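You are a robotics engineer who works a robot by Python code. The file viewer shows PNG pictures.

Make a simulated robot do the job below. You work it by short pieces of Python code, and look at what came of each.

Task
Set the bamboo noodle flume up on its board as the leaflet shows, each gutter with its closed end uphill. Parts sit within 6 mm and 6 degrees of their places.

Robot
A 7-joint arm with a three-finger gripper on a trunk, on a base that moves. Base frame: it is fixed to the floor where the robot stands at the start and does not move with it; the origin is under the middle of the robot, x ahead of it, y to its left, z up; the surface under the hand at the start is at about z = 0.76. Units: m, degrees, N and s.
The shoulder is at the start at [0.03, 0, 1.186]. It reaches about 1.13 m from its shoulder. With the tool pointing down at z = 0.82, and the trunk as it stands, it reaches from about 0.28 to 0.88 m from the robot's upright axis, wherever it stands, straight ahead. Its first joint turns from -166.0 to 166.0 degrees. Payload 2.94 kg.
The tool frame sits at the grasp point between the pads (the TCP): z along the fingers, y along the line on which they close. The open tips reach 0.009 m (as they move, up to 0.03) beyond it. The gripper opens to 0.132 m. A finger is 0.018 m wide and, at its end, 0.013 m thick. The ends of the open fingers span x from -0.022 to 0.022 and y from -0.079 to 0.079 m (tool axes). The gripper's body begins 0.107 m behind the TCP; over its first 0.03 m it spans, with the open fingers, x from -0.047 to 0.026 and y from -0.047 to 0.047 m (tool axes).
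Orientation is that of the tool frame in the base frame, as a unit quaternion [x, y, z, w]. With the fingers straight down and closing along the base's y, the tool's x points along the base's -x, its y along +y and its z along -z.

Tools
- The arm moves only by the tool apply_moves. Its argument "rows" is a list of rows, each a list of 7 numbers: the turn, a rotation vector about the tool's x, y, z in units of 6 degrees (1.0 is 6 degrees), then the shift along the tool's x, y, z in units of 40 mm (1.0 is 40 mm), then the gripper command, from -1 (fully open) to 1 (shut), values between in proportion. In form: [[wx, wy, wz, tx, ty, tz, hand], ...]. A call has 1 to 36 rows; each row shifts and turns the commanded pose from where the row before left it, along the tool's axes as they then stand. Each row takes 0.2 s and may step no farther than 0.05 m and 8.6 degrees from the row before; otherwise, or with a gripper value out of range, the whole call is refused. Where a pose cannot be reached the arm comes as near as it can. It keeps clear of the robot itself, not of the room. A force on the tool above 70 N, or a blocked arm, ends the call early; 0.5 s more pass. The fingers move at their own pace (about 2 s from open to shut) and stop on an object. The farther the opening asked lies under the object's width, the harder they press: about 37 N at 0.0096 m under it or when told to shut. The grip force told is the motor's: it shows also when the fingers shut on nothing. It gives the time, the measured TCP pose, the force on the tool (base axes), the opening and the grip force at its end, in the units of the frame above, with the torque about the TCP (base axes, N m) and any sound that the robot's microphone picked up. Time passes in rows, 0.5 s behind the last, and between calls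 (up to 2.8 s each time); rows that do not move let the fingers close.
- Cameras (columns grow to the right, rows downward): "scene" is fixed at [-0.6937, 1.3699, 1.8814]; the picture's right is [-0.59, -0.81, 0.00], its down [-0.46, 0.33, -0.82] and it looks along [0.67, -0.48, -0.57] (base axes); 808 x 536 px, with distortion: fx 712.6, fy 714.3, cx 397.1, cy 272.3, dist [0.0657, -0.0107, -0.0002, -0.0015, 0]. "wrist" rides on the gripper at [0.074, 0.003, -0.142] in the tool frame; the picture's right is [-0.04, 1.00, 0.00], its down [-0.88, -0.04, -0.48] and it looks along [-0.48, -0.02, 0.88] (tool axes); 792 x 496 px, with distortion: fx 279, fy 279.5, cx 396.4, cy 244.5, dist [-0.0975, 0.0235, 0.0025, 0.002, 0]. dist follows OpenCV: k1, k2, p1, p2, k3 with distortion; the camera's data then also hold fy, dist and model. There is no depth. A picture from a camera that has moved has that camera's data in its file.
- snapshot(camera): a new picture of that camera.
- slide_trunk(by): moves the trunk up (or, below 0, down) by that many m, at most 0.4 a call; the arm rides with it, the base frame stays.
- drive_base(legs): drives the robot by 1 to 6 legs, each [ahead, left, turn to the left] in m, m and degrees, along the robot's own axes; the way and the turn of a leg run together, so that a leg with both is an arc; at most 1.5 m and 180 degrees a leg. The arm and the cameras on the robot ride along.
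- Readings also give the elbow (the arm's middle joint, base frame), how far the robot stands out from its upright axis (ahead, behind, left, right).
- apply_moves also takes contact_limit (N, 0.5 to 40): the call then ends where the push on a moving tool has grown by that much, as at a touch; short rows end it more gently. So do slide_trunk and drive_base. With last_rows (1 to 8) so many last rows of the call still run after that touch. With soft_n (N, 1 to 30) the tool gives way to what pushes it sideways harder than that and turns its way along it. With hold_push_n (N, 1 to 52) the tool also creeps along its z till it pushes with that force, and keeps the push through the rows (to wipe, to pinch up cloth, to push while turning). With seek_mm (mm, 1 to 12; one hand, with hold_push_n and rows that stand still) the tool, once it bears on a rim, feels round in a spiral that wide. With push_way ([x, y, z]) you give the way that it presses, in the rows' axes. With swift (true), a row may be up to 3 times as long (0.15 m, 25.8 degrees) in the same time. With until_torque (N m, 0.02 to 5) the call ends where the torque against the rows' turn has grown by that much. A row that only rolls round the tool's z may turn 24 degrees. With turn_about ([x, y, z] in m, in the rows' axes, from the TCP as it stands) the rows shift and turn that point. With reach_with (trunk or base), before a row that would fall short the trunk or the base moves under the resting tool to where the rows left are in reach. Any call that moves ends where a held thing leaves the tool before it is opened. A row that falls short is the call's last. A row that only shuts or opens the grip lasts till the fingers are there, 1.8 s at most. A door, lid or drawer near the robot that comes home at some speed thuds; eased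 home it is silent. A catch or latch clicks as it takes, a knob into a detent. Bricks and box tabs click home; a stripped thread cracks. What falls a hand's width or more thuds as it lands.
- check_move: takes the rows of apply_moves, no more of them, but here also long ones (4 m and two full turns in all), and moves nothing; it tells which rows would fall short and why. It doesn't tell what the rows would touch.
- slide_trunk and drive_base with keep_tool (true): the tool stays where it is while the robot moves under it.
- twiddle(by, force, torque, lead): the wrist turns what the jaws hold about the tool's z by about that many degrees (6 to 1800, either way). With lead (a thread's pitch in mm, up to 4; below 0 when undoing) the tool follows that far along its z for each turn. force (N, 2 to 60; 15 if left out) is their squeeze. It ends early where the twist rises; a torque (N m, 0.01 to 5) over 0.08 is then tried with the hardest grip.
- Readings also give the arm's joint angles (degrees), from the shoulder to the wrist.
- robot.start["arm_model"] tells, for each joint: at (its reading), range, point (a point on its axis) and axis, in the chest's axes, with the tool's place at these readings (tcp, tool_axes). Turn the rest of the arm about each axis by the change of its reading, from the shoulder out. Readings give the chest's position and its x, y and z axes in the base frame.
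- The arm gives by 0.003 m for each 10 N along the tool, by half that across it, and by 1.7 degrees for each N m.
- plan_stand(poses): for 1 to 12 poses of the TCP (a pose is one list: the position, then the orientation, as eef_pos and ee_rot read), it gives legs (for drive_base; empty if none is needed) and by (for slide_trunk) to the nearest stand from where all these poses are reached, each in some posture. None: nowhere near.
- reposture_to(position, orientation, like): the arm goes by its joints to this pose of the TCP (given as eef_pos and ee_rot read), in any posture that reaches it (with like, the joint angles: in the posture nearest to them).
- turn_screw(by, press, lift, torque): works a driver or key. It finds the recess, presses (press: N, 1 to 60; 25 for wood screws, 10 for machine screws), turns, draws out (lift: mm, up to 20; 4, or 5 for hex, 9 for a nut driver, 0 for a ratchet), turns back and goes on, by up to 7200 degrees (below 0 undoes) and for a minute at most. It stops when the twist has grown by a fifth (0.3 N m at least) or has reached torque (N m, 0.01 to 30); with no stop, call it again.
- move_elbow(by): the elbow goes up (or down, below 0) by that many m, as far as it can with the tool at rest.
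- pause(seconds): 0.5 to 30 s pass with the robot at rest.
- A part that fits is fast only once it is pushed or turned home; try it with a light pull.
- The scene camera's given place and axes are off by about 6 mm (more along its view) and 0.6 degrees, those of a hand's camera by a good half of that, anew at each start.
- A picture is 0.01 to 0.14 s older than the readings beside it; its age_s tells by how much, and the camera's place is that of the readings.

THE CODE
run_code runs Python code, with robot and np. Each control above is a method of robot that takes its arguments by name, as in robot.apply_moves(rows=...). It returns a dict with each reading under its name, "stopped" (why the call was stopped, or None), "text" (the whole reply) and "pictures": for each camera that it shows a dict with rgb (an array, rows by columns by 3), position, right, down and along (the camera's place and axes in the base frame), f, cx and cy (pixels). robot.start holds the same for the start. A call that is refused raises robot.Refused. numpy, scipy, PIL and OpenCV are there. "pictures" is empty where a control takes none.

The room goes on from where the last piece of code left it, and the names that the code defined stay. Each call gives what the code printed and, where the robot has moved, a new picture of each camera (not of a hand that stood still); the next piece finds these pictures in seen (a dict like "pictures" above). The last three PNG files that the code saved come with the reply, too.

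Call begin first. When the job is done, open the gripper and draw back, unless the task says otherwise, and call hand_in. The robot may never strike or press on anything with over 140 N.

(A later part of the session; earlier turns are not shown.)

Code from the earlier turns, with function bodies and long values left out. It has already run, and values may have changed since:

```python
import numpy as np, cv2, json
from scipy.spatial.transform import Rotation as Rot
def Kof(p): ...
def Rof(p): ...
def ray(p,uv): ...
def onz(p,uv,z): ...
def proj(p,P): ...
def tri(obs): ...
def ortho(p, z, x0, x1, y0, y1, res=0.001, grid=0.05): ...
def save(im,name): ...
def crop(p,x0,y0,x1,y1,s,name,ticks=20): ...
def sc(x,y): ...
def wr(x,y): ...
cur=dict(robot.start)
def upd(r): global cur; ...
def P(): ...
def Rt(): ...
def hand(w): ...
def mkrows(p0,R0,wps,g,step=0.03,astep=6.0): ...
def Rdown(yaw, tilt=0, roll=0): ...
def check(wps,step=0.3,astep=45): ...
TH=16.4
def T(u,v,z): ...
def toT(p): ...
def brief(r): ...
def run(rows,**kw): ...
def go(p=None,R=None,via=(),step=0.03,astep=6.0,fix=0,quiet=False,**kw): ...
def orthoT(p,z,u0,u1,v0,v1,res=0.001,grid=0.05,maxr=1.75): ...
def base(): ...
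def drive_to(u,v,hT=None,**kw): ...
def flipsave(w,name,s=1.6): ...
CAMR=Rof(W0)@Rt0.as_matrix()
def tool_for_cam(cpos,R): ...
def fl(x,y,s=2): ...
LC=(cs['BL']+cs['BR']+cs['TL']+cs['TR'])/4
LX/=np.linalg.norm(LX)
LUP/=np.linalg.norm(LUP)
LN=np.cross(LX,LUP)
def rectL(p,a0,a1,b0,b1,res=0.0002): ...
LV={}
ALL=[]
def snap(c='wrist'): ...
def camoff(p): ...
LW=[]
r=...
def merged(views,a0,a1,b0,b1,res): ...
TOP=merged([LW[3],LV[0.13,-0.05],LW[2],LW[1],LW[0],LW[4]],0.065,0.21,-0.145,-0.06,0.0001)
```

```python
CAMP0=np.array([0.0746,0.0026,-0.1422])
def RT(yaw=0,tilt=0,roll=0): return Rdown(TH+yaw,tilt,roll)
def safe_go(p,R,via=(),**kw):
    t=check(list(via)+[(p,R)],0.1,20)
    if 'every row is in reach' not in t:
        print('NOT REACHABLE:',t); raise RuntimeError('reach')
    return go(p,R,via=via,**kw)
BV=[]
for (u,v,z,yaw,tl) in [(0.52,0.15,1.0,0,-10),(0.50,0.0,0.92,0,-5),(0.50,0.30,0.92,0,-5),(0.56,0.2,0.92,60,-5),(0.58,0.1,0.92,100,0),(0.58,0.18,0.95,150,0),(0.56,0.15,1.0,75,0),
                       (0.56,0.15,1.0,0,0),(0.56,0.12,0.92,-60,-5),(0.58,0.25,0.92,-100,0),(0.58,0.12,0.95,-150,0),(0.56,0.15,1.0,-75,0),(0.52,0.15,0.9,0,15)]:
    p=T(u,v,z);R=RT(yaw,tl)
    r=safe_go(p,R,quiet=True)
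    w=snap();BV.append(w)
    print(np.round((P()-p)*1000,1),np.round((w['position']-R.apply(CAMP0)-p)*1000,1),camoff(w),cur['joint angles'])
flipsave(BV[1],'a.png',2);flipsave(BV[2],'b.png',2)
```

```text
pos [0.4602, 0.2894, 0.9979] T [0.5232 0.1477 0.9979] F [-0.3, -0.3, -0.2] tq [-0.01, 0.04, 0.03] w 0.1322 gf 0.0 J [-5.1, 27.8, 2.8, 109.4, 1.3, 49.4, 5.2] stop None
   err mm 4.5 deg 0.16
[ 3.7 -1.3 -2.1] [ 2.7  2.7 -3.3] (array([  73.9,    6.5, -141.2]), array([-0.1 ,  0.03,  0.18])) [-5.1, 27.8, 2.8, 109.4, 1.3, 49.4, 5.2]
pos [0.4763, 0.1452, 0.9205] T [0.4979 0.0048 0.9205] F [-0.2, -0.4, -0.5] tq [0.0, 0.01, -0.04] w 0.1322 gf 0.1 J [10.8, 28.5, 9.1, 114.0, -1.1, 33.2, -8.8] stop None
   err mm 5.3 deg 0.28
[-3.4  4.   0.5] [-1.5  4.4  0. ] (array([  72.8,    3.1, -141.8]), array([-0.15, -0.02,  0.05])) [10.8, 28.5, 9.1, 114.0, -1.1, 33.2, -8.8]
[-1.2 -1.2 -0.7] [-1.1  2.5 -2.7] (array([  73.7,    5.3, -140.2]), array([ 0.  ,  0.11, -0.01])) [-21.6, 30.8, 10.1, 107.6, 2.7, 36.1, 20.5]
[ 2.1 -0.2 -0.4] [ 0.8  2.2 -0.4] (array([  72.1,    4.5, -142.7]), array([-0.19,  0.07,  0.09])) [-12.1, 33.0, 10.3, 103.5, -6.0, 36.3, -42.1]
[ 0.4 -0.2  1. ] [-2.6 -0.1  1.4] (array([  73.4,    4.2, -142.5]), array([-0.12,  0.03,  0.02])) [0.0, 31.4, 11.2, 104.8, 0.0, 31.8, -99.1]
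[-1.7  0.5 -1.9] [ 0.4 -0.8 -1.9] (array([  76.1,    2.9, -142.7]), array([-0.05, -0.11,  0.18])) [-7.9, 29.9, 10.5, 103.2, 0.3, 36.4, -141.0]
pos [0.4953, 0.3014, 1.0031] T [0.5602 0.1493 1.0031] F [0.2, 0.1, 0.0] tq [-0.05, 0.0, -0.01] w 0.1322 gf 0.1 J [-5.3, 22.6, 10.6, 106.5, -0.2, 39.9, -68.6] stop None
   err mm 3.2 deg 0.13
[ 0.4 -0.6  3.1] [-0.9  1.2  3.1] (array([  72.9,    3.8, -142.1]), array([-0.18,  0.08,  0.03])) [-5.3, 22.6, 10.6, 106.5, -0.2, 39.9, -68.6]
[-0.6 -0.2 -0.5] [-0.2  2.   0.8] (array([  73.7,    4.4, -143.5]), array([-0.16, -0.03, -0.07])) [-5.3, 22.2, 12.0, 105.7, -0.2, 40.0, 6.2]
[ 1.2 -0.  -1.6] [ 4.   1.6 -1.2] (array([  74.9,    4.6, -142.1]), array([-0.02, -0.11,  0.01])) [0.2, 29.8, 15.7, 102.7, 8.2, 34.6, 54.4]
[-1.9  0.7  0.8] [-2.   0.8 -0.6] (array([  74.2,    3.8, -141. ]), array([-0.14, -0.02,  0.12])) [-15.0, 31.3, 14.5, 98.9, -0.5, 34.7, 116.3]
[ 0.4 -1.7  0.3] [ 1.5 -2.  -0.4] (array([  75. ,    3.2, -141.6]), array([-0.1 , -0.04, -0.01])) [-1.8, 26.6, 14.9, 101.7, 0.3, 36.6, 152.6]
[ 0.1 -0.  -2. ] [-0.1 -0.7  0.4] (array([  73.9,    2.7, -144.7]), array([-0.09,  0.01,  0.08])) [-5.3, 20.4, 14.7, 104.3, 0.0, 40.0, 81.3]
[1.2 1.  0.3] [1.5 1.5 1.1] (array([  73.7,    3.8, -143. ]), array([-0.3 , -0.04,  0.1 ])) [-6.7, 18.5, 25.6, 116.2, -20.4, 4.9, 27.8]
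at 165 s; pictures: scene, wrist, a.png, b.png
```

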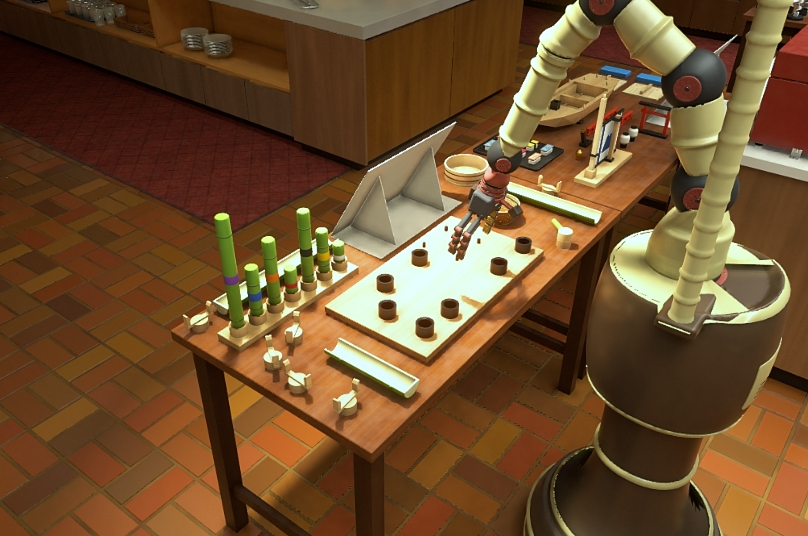

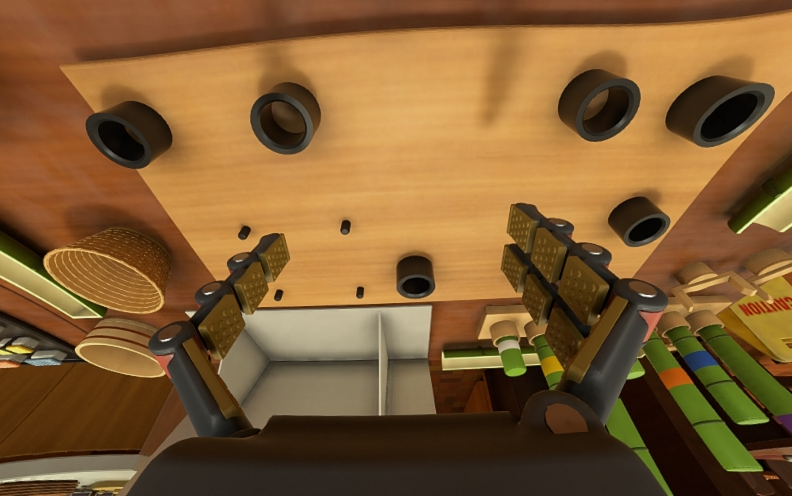

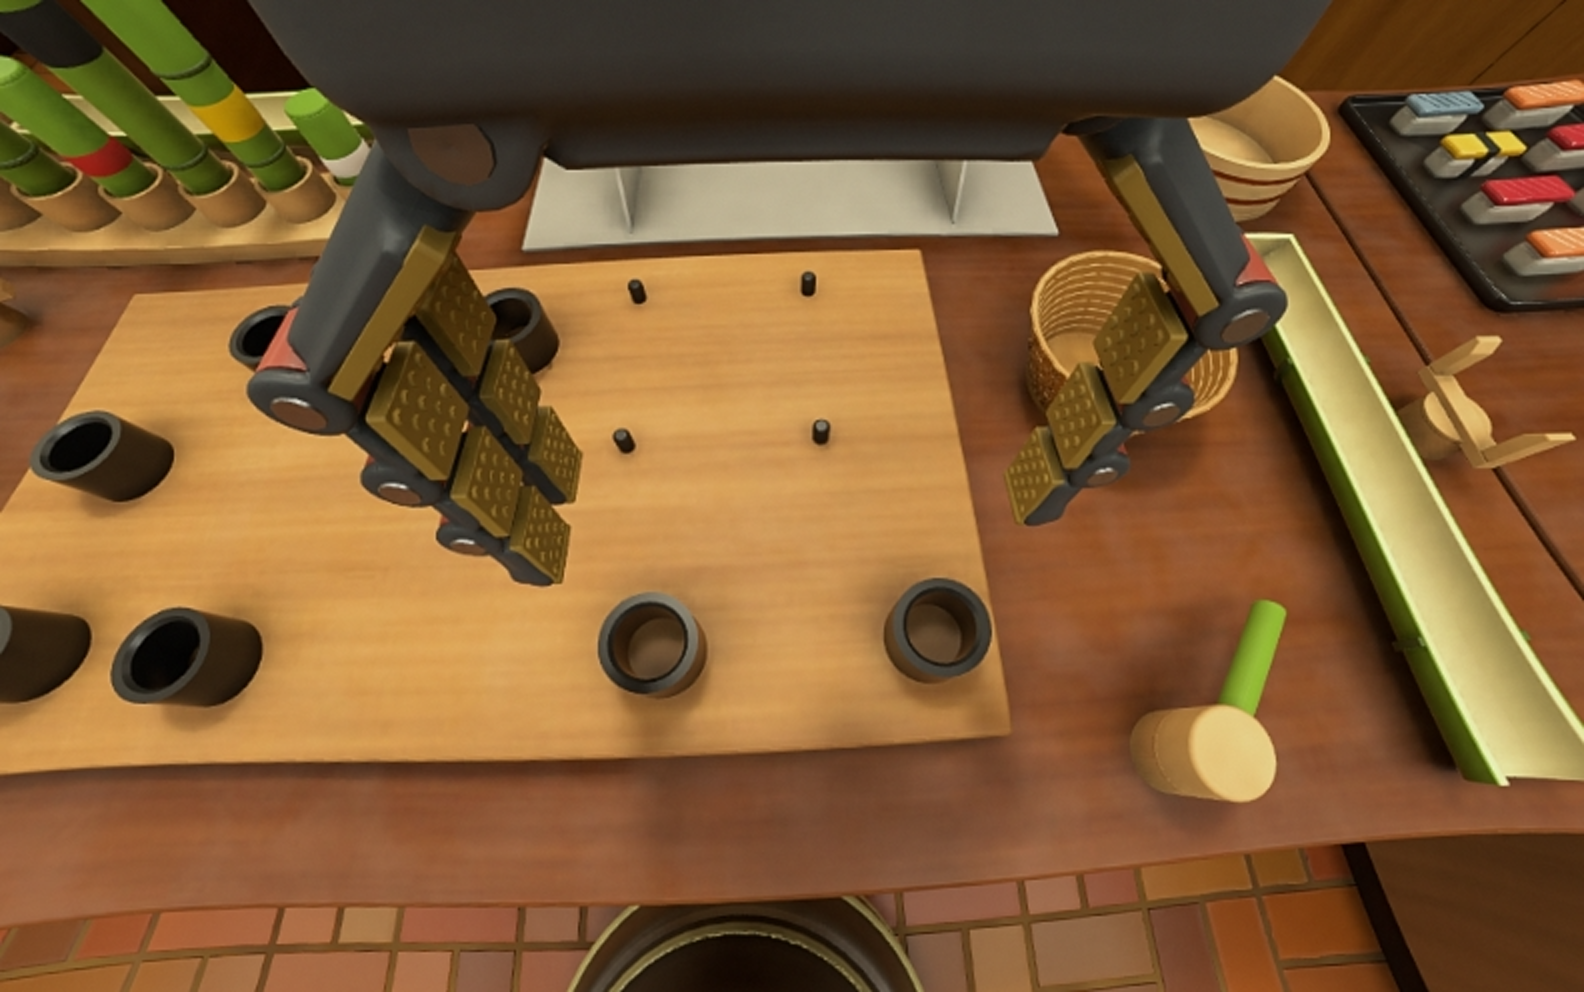

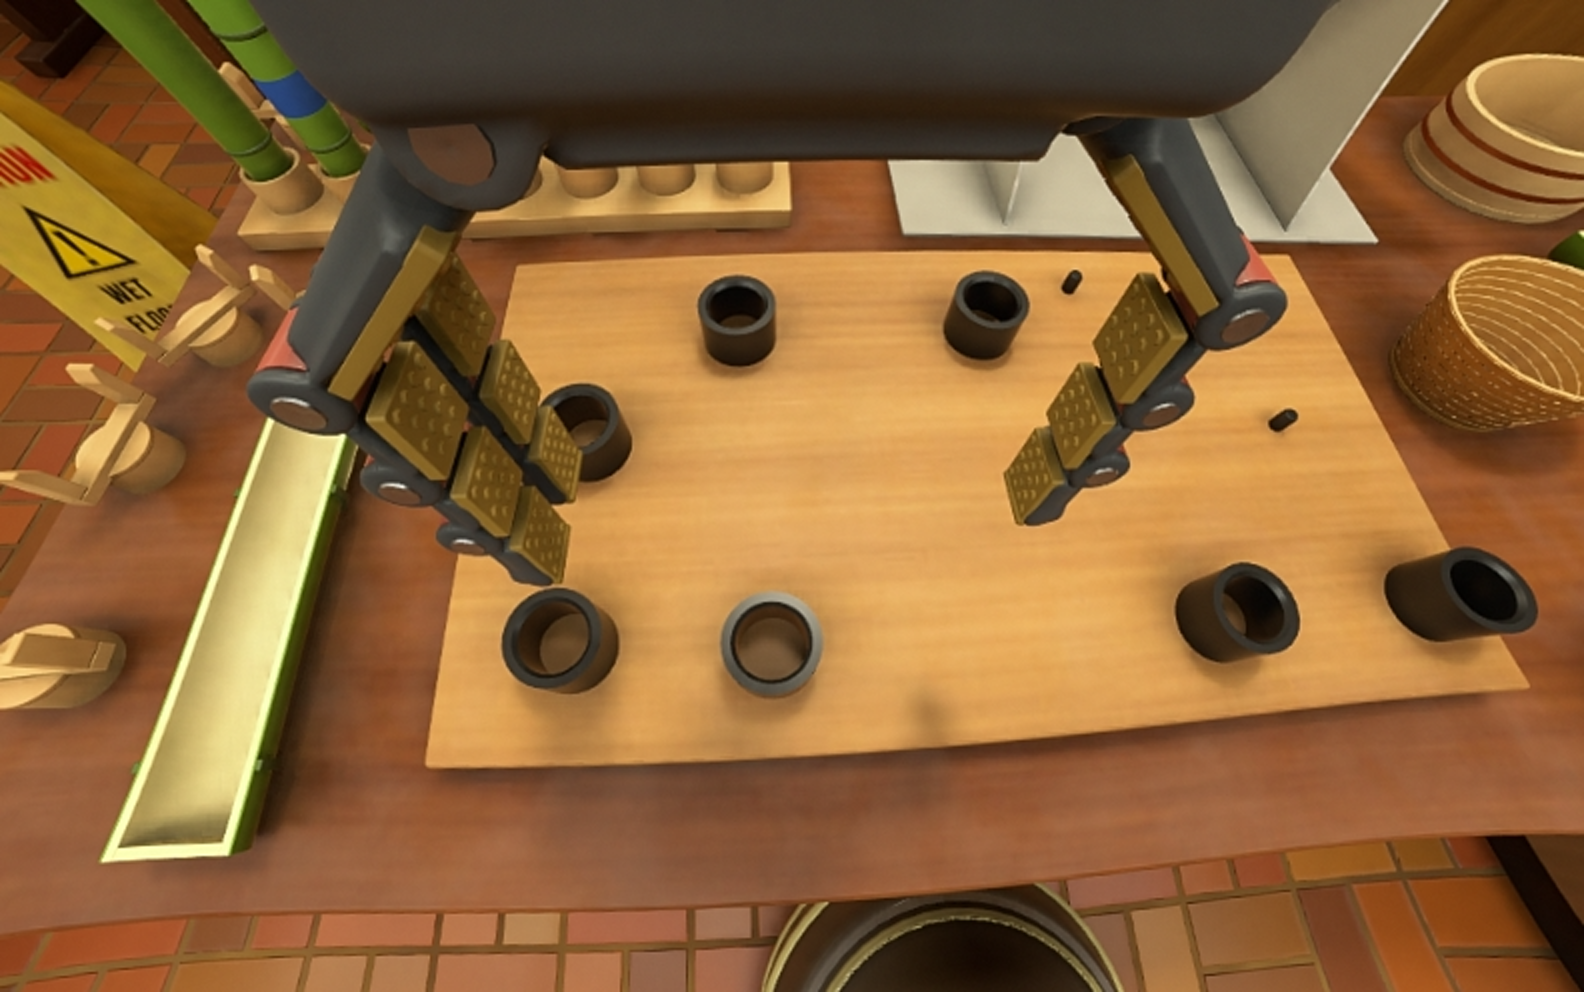

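```python
from scipy.optimize import least_squares
from scipy.ndimage import map_coordinates, gaussian_filter1d
st=np.stack([p['rgb'].astype(np.float32) for p in BV+LW])
# gripper mask (open), drawn by hand
GM=np.zeros((496,792),np.uint8)
for poly in [[(100,496),(130,470),(170,440),(195,432),(148,355),(148,330),(190,315),(192,285),(228,255),(275,230),(293,236),(293,270),(268,300),(246,340),(225,365),(255,425),(265,412),(515,408),(525,395),(560,388),(545,330),(520,300),(498,270),(503,200),(535,200),(580,220),(615,250),(620,275),(670,285),(672,315),(645,360),(612,425),(660,470),(690,496)]]:
    cv2.fillPoly(GM,[np.array(poly,np.int32)],1)
GM=cv2.dilate(GM,np.ones((5,5)))
def cyl_sil(p,c,r,z0,z1,n=90):
    th=np.linspace(0,2*np.pi,n,endpoint=False)
    pts=np.vstack([np.c_[c[0]+r*np.cos(th),c[1]+r*np.sin(th),np.full(n,z)] for z in (z0,z1)])
    uv=proj(p,pts)
    if uv.min()<-500: return None
    h=cv2.convexHull(uv.astype(np.float32))[:,0,:].astype(float)
    h=np.vstack([h,h[:1]]); s=np.r_[0,np.cumsum(np.linalg.norm(np.diff(h,axis=0),axis=1))]
    t=np.arange(0,s[-1],2.0)
    q=np.c_[np.interp(t,s,h[:,0]),np.interp(t,s,h[:,1])]
    d=np.roll(q,-1,0)-np.roll(q,1,0); nn=np.c_[d[:,1],-d[:,0]]; nn/=np.linalg.norm(nn,axis=1,keepdims=True)+1e-9
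    if np.mean(np.sum(nn*(q-q.mean(0)),1))<0: nn=-nn
    return q,nn
def edges(g,q,nn,rng=5,sign=1,thr=10,mask=None):
    s=np.arange(-rng,rng+0.01,0.25)
    X=q[:,None,:]+s[None,:,None]*nn[:,None,:]
    ok=(X[...,0].min(1)>2)&(X[...,0].max(1)<g.shape[1]-3)&(X[...,1].min(1)>2)&(X[...,1].max(1)<g.shape[0]-3)
    X=X[ok];q=q[ok];nn=nn[ok]
    if len(X)==0: return np.zeros((0,2)),np.zeros(0,int)
    v=map_coordinates(g,[X[...,1],X[...,0]],order=1)
    d=gaussian_filter1d(v,2.5,axis=1,order=1,mode='nearest')*4
    d=np.abs(d) if sign==0 else d*sign
    k=d.argmax(1); good=(k>0)&(k<len(s)-1)&(d.max(1)>thr)
    if mask is not None: good&=mask[X[...,1].astype(int),X[...,0].astype(int)].max(1)==0
    k=np.clip(k,1,len(s)-2); i=np.arange(len(k))
    a,b,c=d[i,k-1],d[i,k],d[i,k+1]; off=s[k]+0.25*0.5*(a-c)/(a-2*b+c-1e-9)
    return (q+off[:,None]*nn)[good], np.nonzero(ok)[0][good]
def cyl_res(o,d,c,r,z0,z1):
    # approx. normal distance of rays from the cylinder's outline (m)
    s=d[:,:2]/d[:,2:3]; a=o[:2]-s*o[2]-np.asarray(c[:2])
    z=np.clip(-(a*s).sum(1)/((s*s).sum(1)+1e-12),z0,z1)
    e=a+s*z[:,None]; L=np.linalg.norm(e,axis=1); n=e/L[:,None]
    return (L-r)/np.sqrt(1+((n*s).sum(1))**2)
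def corr(p,m,e=None):
    # m: mount correction in camera axes (t[3] m, rotvec[3]); e: per-view world correction
    q=dict(p);R=Rof(p); u,_,vt=np.linalg.svd(R);R=u@vt
    pos=np.array(p['position'])+m[:3]@R
    R=Rot.from_rotvec(m[3:]).as_matrix().T@R
    if e is not None:
        pos=pos+e[:3]; R=R@Rot.from_rotvec(e[3:]).as_matrix().T
    q['position']=pos;q['right'],q['down'],q['along']=R
    return q
ZB=0.775
names=['purple','black','orange','blue','yellow','red','white']
init=[onz(BV[1],fl(940,625),0.805),onz(BV[1],fl(650,645),0.805),onz(BV[2],fl(772,643),0.805),onz(BV[2],fl(553,638),0.805),onz(BV[2],fl(582,416),0.805),onz(BV[2],fl(736,303),0.805),onz(BV[2],fl(992,297),0.805)]
pins=[onz(BV[1],fl(*q),0.783) for q in [(624,440),(821,431),(637,291),(808,283)]]
print(np.round(toT(np.array(init+pins)),4))
x0=np.r_[np.zeros(6),np.array(init+pins)[:,:2].ravel(),ZB,0.805,0.0235,0.79,0.004,np.zeros(6*len(BV))]
def unpack(x): return x[:6],x[6:28].reshape(-1,2),x[28:33],x[33:].reshape(-1,6)
def cyls(C,g): return [(C[i],g[2],g[0],g[1]) if i<7 else (C[i],g[4],g[0],g[3]) for i in range(11)]
def camrays(p,uv): return ray(p,uv)@np.linalg.inv(Rof(p))
x=x0.copy()
for rng in (7,4,2.5,2):
    m,C,g,E=unpack(x);obs=[]
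    for k,p in enumerate(BV):
        q=corr(p,m,E[k]); gr=p['rgb'][...,0].astype(np.float32)
        for i,cy in enumerate(cyls(C,g)):
            s=cyl_sil(q,*cy)
            if s is None: continue
            e,_=edges(gr,*s,rng=rng if i<7 else min(rng,5),thr=25,mask=GM)
            if len(e)>5: obs.append((k,i,camrays(p,e)))
    def f(x,sp=0.001,sr=0.002):
        m,C,g,E=unpack(x);cy=cyls(C,g);Q=[corr(p,m,E[k]) for k,p in enumerate(BV)];out=[]
        for k,i,d in obs:
            o=Q[k]['position']; out.append(cyl_res(o,d@Rof(Q[k]),*cy[i])/np.linalg.norm(o-np.r_[C[i],0.79])*279/1.0)
        return np.r_[np.concatenate(out),(E/np.array([sp]*3+[sr]*3)).ravel(),m/np.array([.004]*3+[.007]*3)]
    sol=least_squares(f,x,loss='soft_l1',f_scale=1.0,x_scale=0.001,max_nfev=20);x=sol.x
    print(rng,len(sol.fun),np.median(np.abs(sol.fun)))
m,C,g,E=unpack(x)
print('mount mm',np.round(m[:3]*1000,2),'deg',np.round(np.degrees(m[3:]),3));print('geom',np.round(g,4))
print(np.round(toT(np.c_[C,np.zeros(11)]),4))
print(np.round(np.c_[E[:,:3]*1000,np.degrees(E[:,3:])],2))
```

```text
[[ 0.4842 -0.0661  0.805 ]
 [ 0.4811  0.0709  0.805 ]
 [ 0.4796  0.3087  0.805 ]
 [ 0.4854  0.4109  0.805 ]
 [ 0.606   0.409   0.805 ]
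 [ 0.6827  0.3238  0.805 ]
 [ 0.6839  0.1642  0.805 ]
 [ 0.6043  0.0977  0.783 ]
 [ 0.6049 -0.0185  0.783 ]
 [ 0.7202  0.0984  0.783 ]
 [ 0.7212 -0.0178  0.783 ]]
7 3982 0.2294991658834201
4 5321 0.1781301676504711
2.5 5185 0.10928183190917606
2 5171 0.0787539424516828
mount mm [ 0.6  -2.24 -4.9 ] deg [-0.011  0.026 -0.034]
geom [0.7868 0.8169 0.0228 0.7993 0.0048]
[[ 0.478  -0.0642  0.    ]
 [ 0.4769  0.0709  0.    ]
 [ 0.475   0.3105  0.    ]
 [ 0.4803  0.4104  0.    ]
 [ 0.595   0.4112  0.    ]
 [ 0.6705  0.3251  0.    ]
 [ 0.6715  0.1704  0.    ]
 [ 0.5954  0.0967  0.    ]
 [ 0.5962 -0.0167  0.    ]
 [ 0.709   0.0975  0.    ]
 [ 0.7098 -0.0159  0.    ]]
[[ 0.03 -0.1  -0.01  0.05  0.04 -0.11]
 [-0.53 -0.16 -0.1  -0.04  0.01  0.04]
 [-0.09  0.96  0.73 -0.12  0.07  0.07]
 [-0.28 -0.57  0.59  0.02  0.03 -0.2 ]
 [ 0.41 -0.14 -0.12  0.07  0.02 -0.09]
 [-0.5   0.14 -0.38 -0.02 -0.01 -0.05]
 [ 0.29 -0.57 -0.04  0.1   0.02 -0.03]
 [ 0.83 -0.08 -1.42  0.   -0.03  0.06]
 [-0.27  0.08  0.11 -0.01 -0.01  0.27]
 [-1.67 -1.83  0.95  0.22  0.14  0.38]
 [ 0.13  0.11  1.27 -0.05  0.06 -0.09]
 [ 0.54  1.01 -0.93  0.09 -0.01  0.1 ]
 [ 0.52  0.76 -0.2   0.02 -0.02 -0.05]]
at 165 s; pictures: none, as the robot has not moved
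```

```python
def overlay(p,cy,s=2,pts=None,col=(255,0,255),flip=True,box=None):
    im=cv2.resize(p['rgb'],None,fx=s,fy=s,interpolation=cv2.INTER_CUBIC)
    for c in cy:
        r=cyl_sil(p,*c)
        if r is None: continue
        for q in r[0]: cv2.circle(im,tuple(np.round((q+0.5)*s-0.5).astype(int).tolist()),1,col,-1)
    if pts is not None:
        for q in proj(p,pts): cv2.circle(im,tuple(np.round((q+0.5)*s-0.5).astype(int).tolist()),1,(0,255,255),-1)
    if box is not None: im=im[box[1]*s:box[3]*s,box[0]*s:box[2]*s]
    return np.ascontiguousarray(im[::-1,::-1]) if flip else im
save(overlay(corr(BV[12],m,E[12]),cyls(C,g)),'a.png')
save(overlay(corr(BV[9],m,E[9]),cyls(C,g)),'b.png')
```

```text
at 165 s; pictures: a.png, b.png
```

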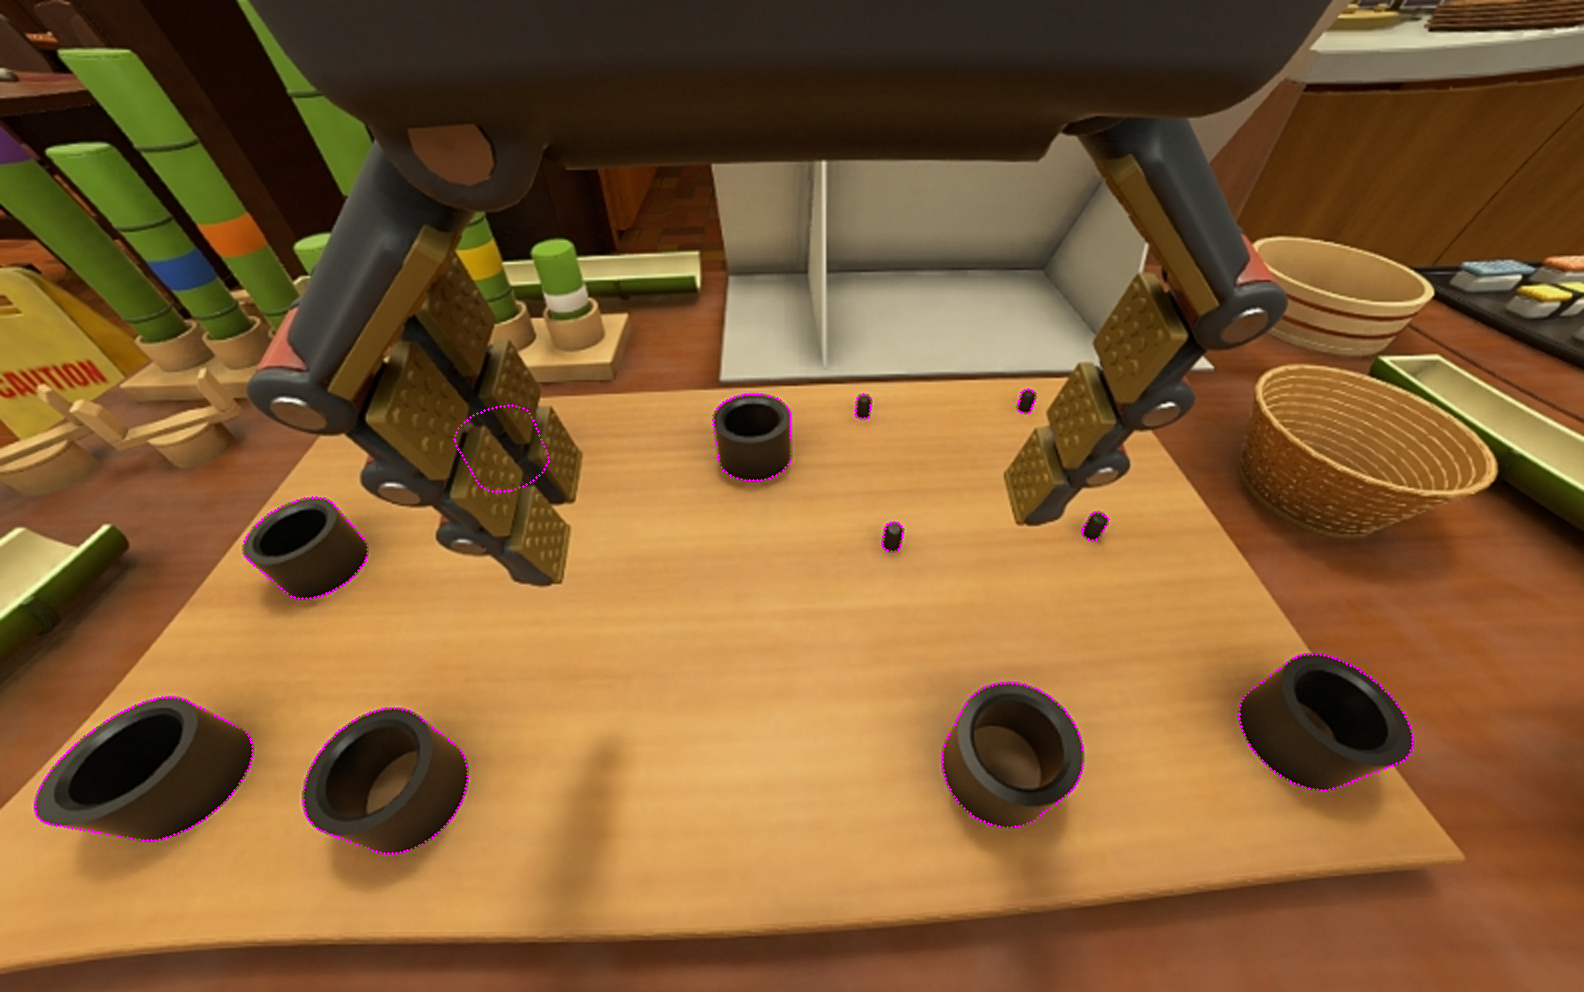

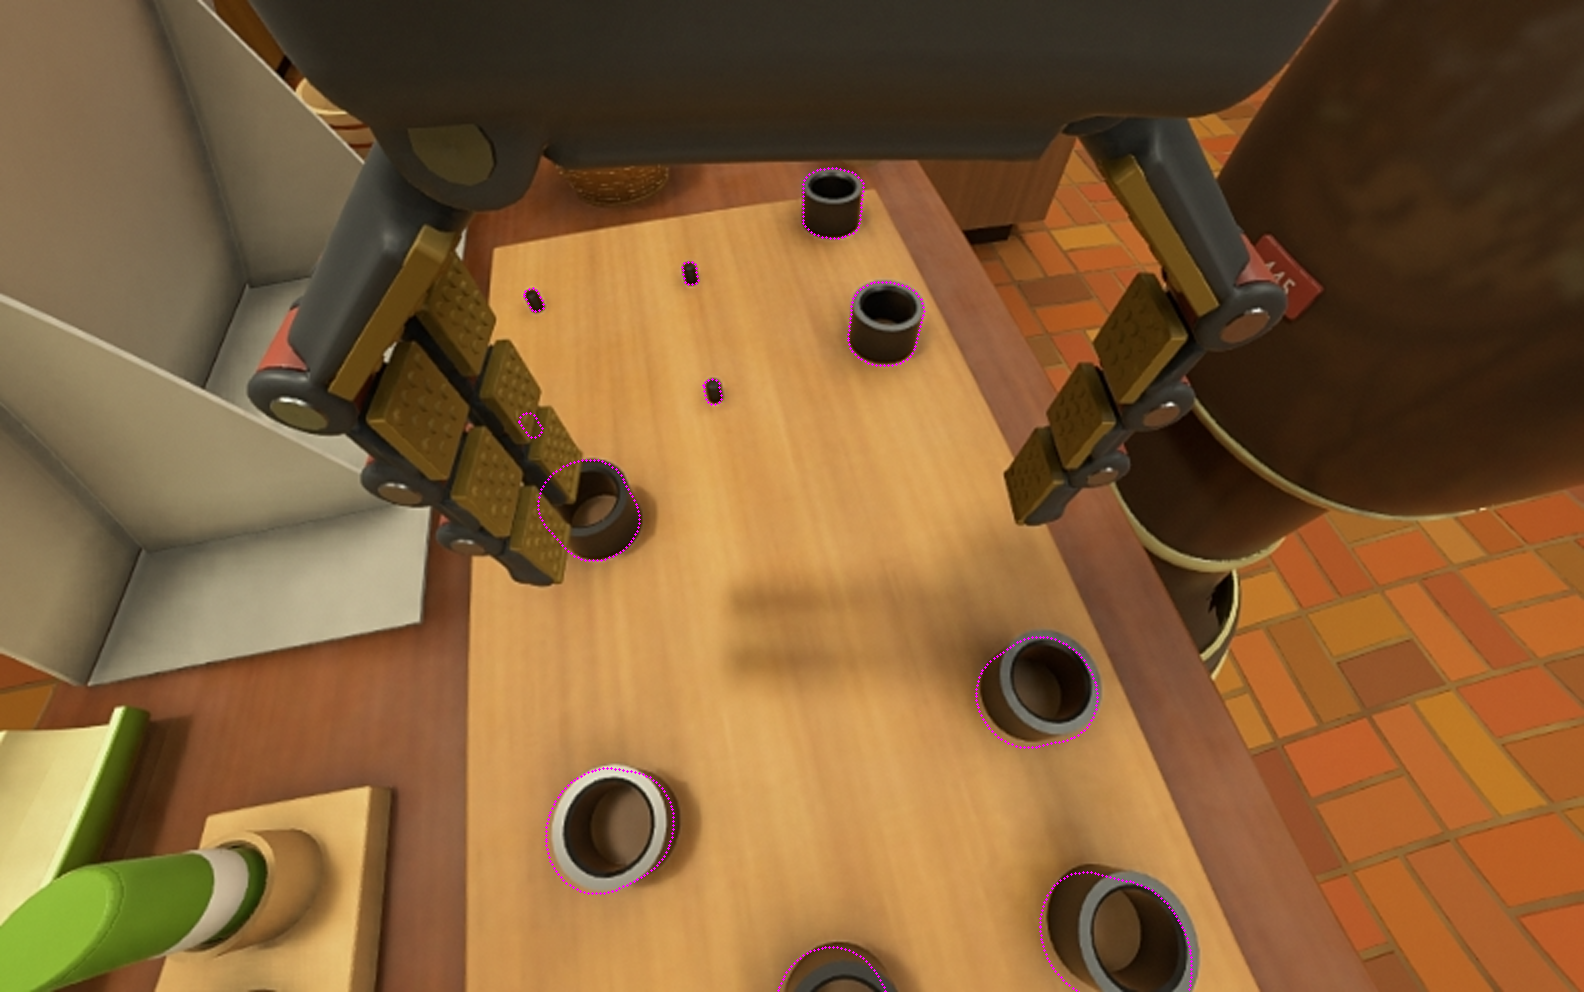

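```python
x[33:]=0
for rng in (5,4,3,2.5,2):
    m,C,g,E=unpack(x);obs=[]
    for k,p in enumerate(BV):
        q=corr(p,m,E[k]); gr=p['rgb'][...,0].astype(np.float32)
        for i,cy in enumerate(cyls(C,g)):
            s=cyl_sil(q,*cy)
            if s is None: continue
            e,_=edges(gr,*s,rng=rng if i<7 else min(rng,5),thr=14,mask=GM)
            if len(e)>5: obs.append((k,i,camrays(p,e)))
    sol=least_squares(f,x,loss='soft_l1',f_scale=0.5,x_scale=0.001,max_nfev=20);x=sol.x
    print(rng,len(sol.fun),np.median(np.abs(sol.fun)))
m,C,g,E=unpack(x)
print('mount mm',np.round(m[:3]*1000,2),'deg',np.round(np.degrees(m[3:]),3));print('geom',np.round(g,4))
print(np.round(toT(np.c_[C,np.zeros(11)]),4))
print(np.round(np.c_[E[:,:3]*1000,np.degrees(E[:,3:])],2))
print([sum(len(d) for kk,i,d in obs if kk==k) for k in range(len(BV))])
# which is nearer to the fitted truth: the camera's data or the eef reading?
for k,p in enumerate(BV):
    Rq=Rot.from_quat(p['q']); 
    print(k,np.round(E[k,:3]*1000,1),np.round((p['position']+E[k,:3]-(p['eef']+Rq.apply([0.074,0.003,-0.142])))*1000,1))
```

```text
5 6048 0.11045922608985842
4 6041 0.10343279797726895
3 5949 0.09066531189845473
2.5 5938 0.0781503181758792
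2 5936 0.07407314293436437
mount mm [ 0.64 -2.76 -4.19] deg [-0.058  0.033 -0.092]
geom [0.7868 0.8169 0.0228 0.7993 0.0048]
[[ 0.4783 -0.0639  0.    ]
 [ 0.4771  0.0709  0.    ]
 [ 0.4749  0.3096  0.    ]
 [ 0.4799  0.4092  0.    ]
 [ 0.5944  0.4102  0.    ]
 [ 0.6698  0.3245  0.    ]
 [ 0.6712  0.1704  0.    ]
 [ 0.5953  0.0967  0.    ]
 [ 0.5963 -0.0165  0.    ]
 [ 0.7085  0.0977  0.    ]
 [ 0.7096 -0.0155  0.    ]]
[[ 0.04 -0.25 -0.22  0.04  0.02 -0.08]
 [-0.3   0.08  0.05 -0.05 -0.01  0.05]
 [-0.02  0.3   0.55 -0.14  0.04  0.09]
 [-0.28 -0.7   0.61 -0.01  0.02 -0.16]
 [ 0.24  0.08  0.02  0.03  0.01 -0.06]
 [-0.99  0.16 -0.39 -0.07 -0.05 -0.01]
 [ 0.14 -0.45 -0.15  0.05  0.    0.01]
 [ 0.74 -0.3  -1.59 -0.   -0.04  0.09]
 [-0.28 -0.17  0.25 -0.01 -0.02  0.3 ]
 [-0.17  0.59  0.57 -0.   -0.01 -0.08]
 [-0.18 -0.5   0.92  0.03  0.03 -0.03]
 [ 0.56  1.13 -1.12  0.04 -0.01  0.12]
 [ 0.53  0.44 -0.05  0.03 -0.03 -0.02]]
[412, 518, 548, 347, 490, 398, 404, 482, 318, 422, 466, 337, 710]
0 [ 0.  -0.2 -0.2] [-0.9  3.1 -1. ]
1 [-0.3  0.1  0.1] [ 0.8  0.5 -0.2]
2 [-0.   0.3  0.6] [-0.5  2.5 -1.3]
3 [-0.3 -0.7  0.6] [-1.3  1.5  1.1]
4 [0.2 0.1 0. ] [-1.1  0.   0.5]
5 [-1.   0.2 -0.4] [ 1.1 -0.2  0.2]
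6 [ 0.1 -0.5 -0.1] [-0.6  0.6 -0. ]
7 [ 0.7 -0.3 -1.6] [ 0.7  1.1 -0.1]
8 [-0.3 -0.2  0.3] [0.2 1.6 0.5]
9 [-0.2  0.6  0.6] [ 0.6  0.9 -0.4]
10 [-0.2 -0.5  0.9] [0.6 0.  0.5]
11 [ 0.6  1.1 -1.1] [0.4 0.9 1.6]
12 [ 0.5  0.4 -0. ] [0.4 1.2 1. ]
at 165 s; pictures: none, as the robot has not moved
```

```python
MNT=m.copy(); SOCK={n:np.r_[C[i],g[1]] for i,n in enumerate(names)}; PINS=np.c_[C[7:],np.full(4,g[0])]; GEO=g.copy(); ZB=g[0]; BC=C.copy()
TH=16.92
U=np.array([np.cos(np.radians(TH)),np.sin(np.radians(TH)),0]);V=np.array([-U[1],U[0],0])
for n in names: print(n,np.round(toT(SOCK[n]),4))
print(np.round(toT(PINS),4), np.round(toT(PINS.mean(0)),4))
def look(): return corr(snap(),MNT)
go(T(0.5,0.1,1.08),RT(0,0))
drive_to(0.04,-0.3,0)
RV=[]
for (u,v,z,yaw,tl) in [(0.52,-0.28,0.95,0,-8),(0.68,-0.30,0.95,0,-5),(0.80,-0.38,0.95,0,0),(0.70,-0.33,0.9,0,15),(0.74,-0.33,0.98,-70,0),(0.62,-0.30,0.92,-70,10),(0.62,-0.36,0.95,60,0)]:
    r=safe_go(T(u,v,z),RT(yaw,tl),quiet=True)
    RV.append(look())
flipsave(RV[1],'a.png',2);flipsave(RV[2],'b.png',2);flipsave(RV[5],'c.png',2)
```

```text
purple [ 0.4777 -0.0682  0.8169]
black [0.4777 0.0665 0.8169]
orange [0.4777 0.3053 0.8169]
blue [0.4836 0.4048 0.8169]
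yellow [0.5981 0.4048 0.8169]
red [0.6727 0.3184 0.8169]
white [0.6727 0.1643 0.8169]
[[ 0.5962  0.0913  0.7868]
 [ 0.5961 -0.0219  0.7868]
 [ 0.7094  0.0913  0.7868]
 [ 0.7094 -0.0219  0.7868]] [0.6528 0.0347 0.7868]
pos [0.4491, 0.242, 1.0813] T [0.5001 0.1008 1.0813] F [-0.3, 0.1, -0.5] tq [0.01, 0.0, -0.01] w 0.1322 gf 0.0 J [-0.8, 11.2, 7.5, 115.3, -0.2, 46.0, 1.5] stop None
   err mm 1.5 deg 0.29
base T [ 0.038 -0.293  0.   ] hT 0.2 stop None
at 186 s; pictures: scene, wrist, a.png, b.png, c.png
```

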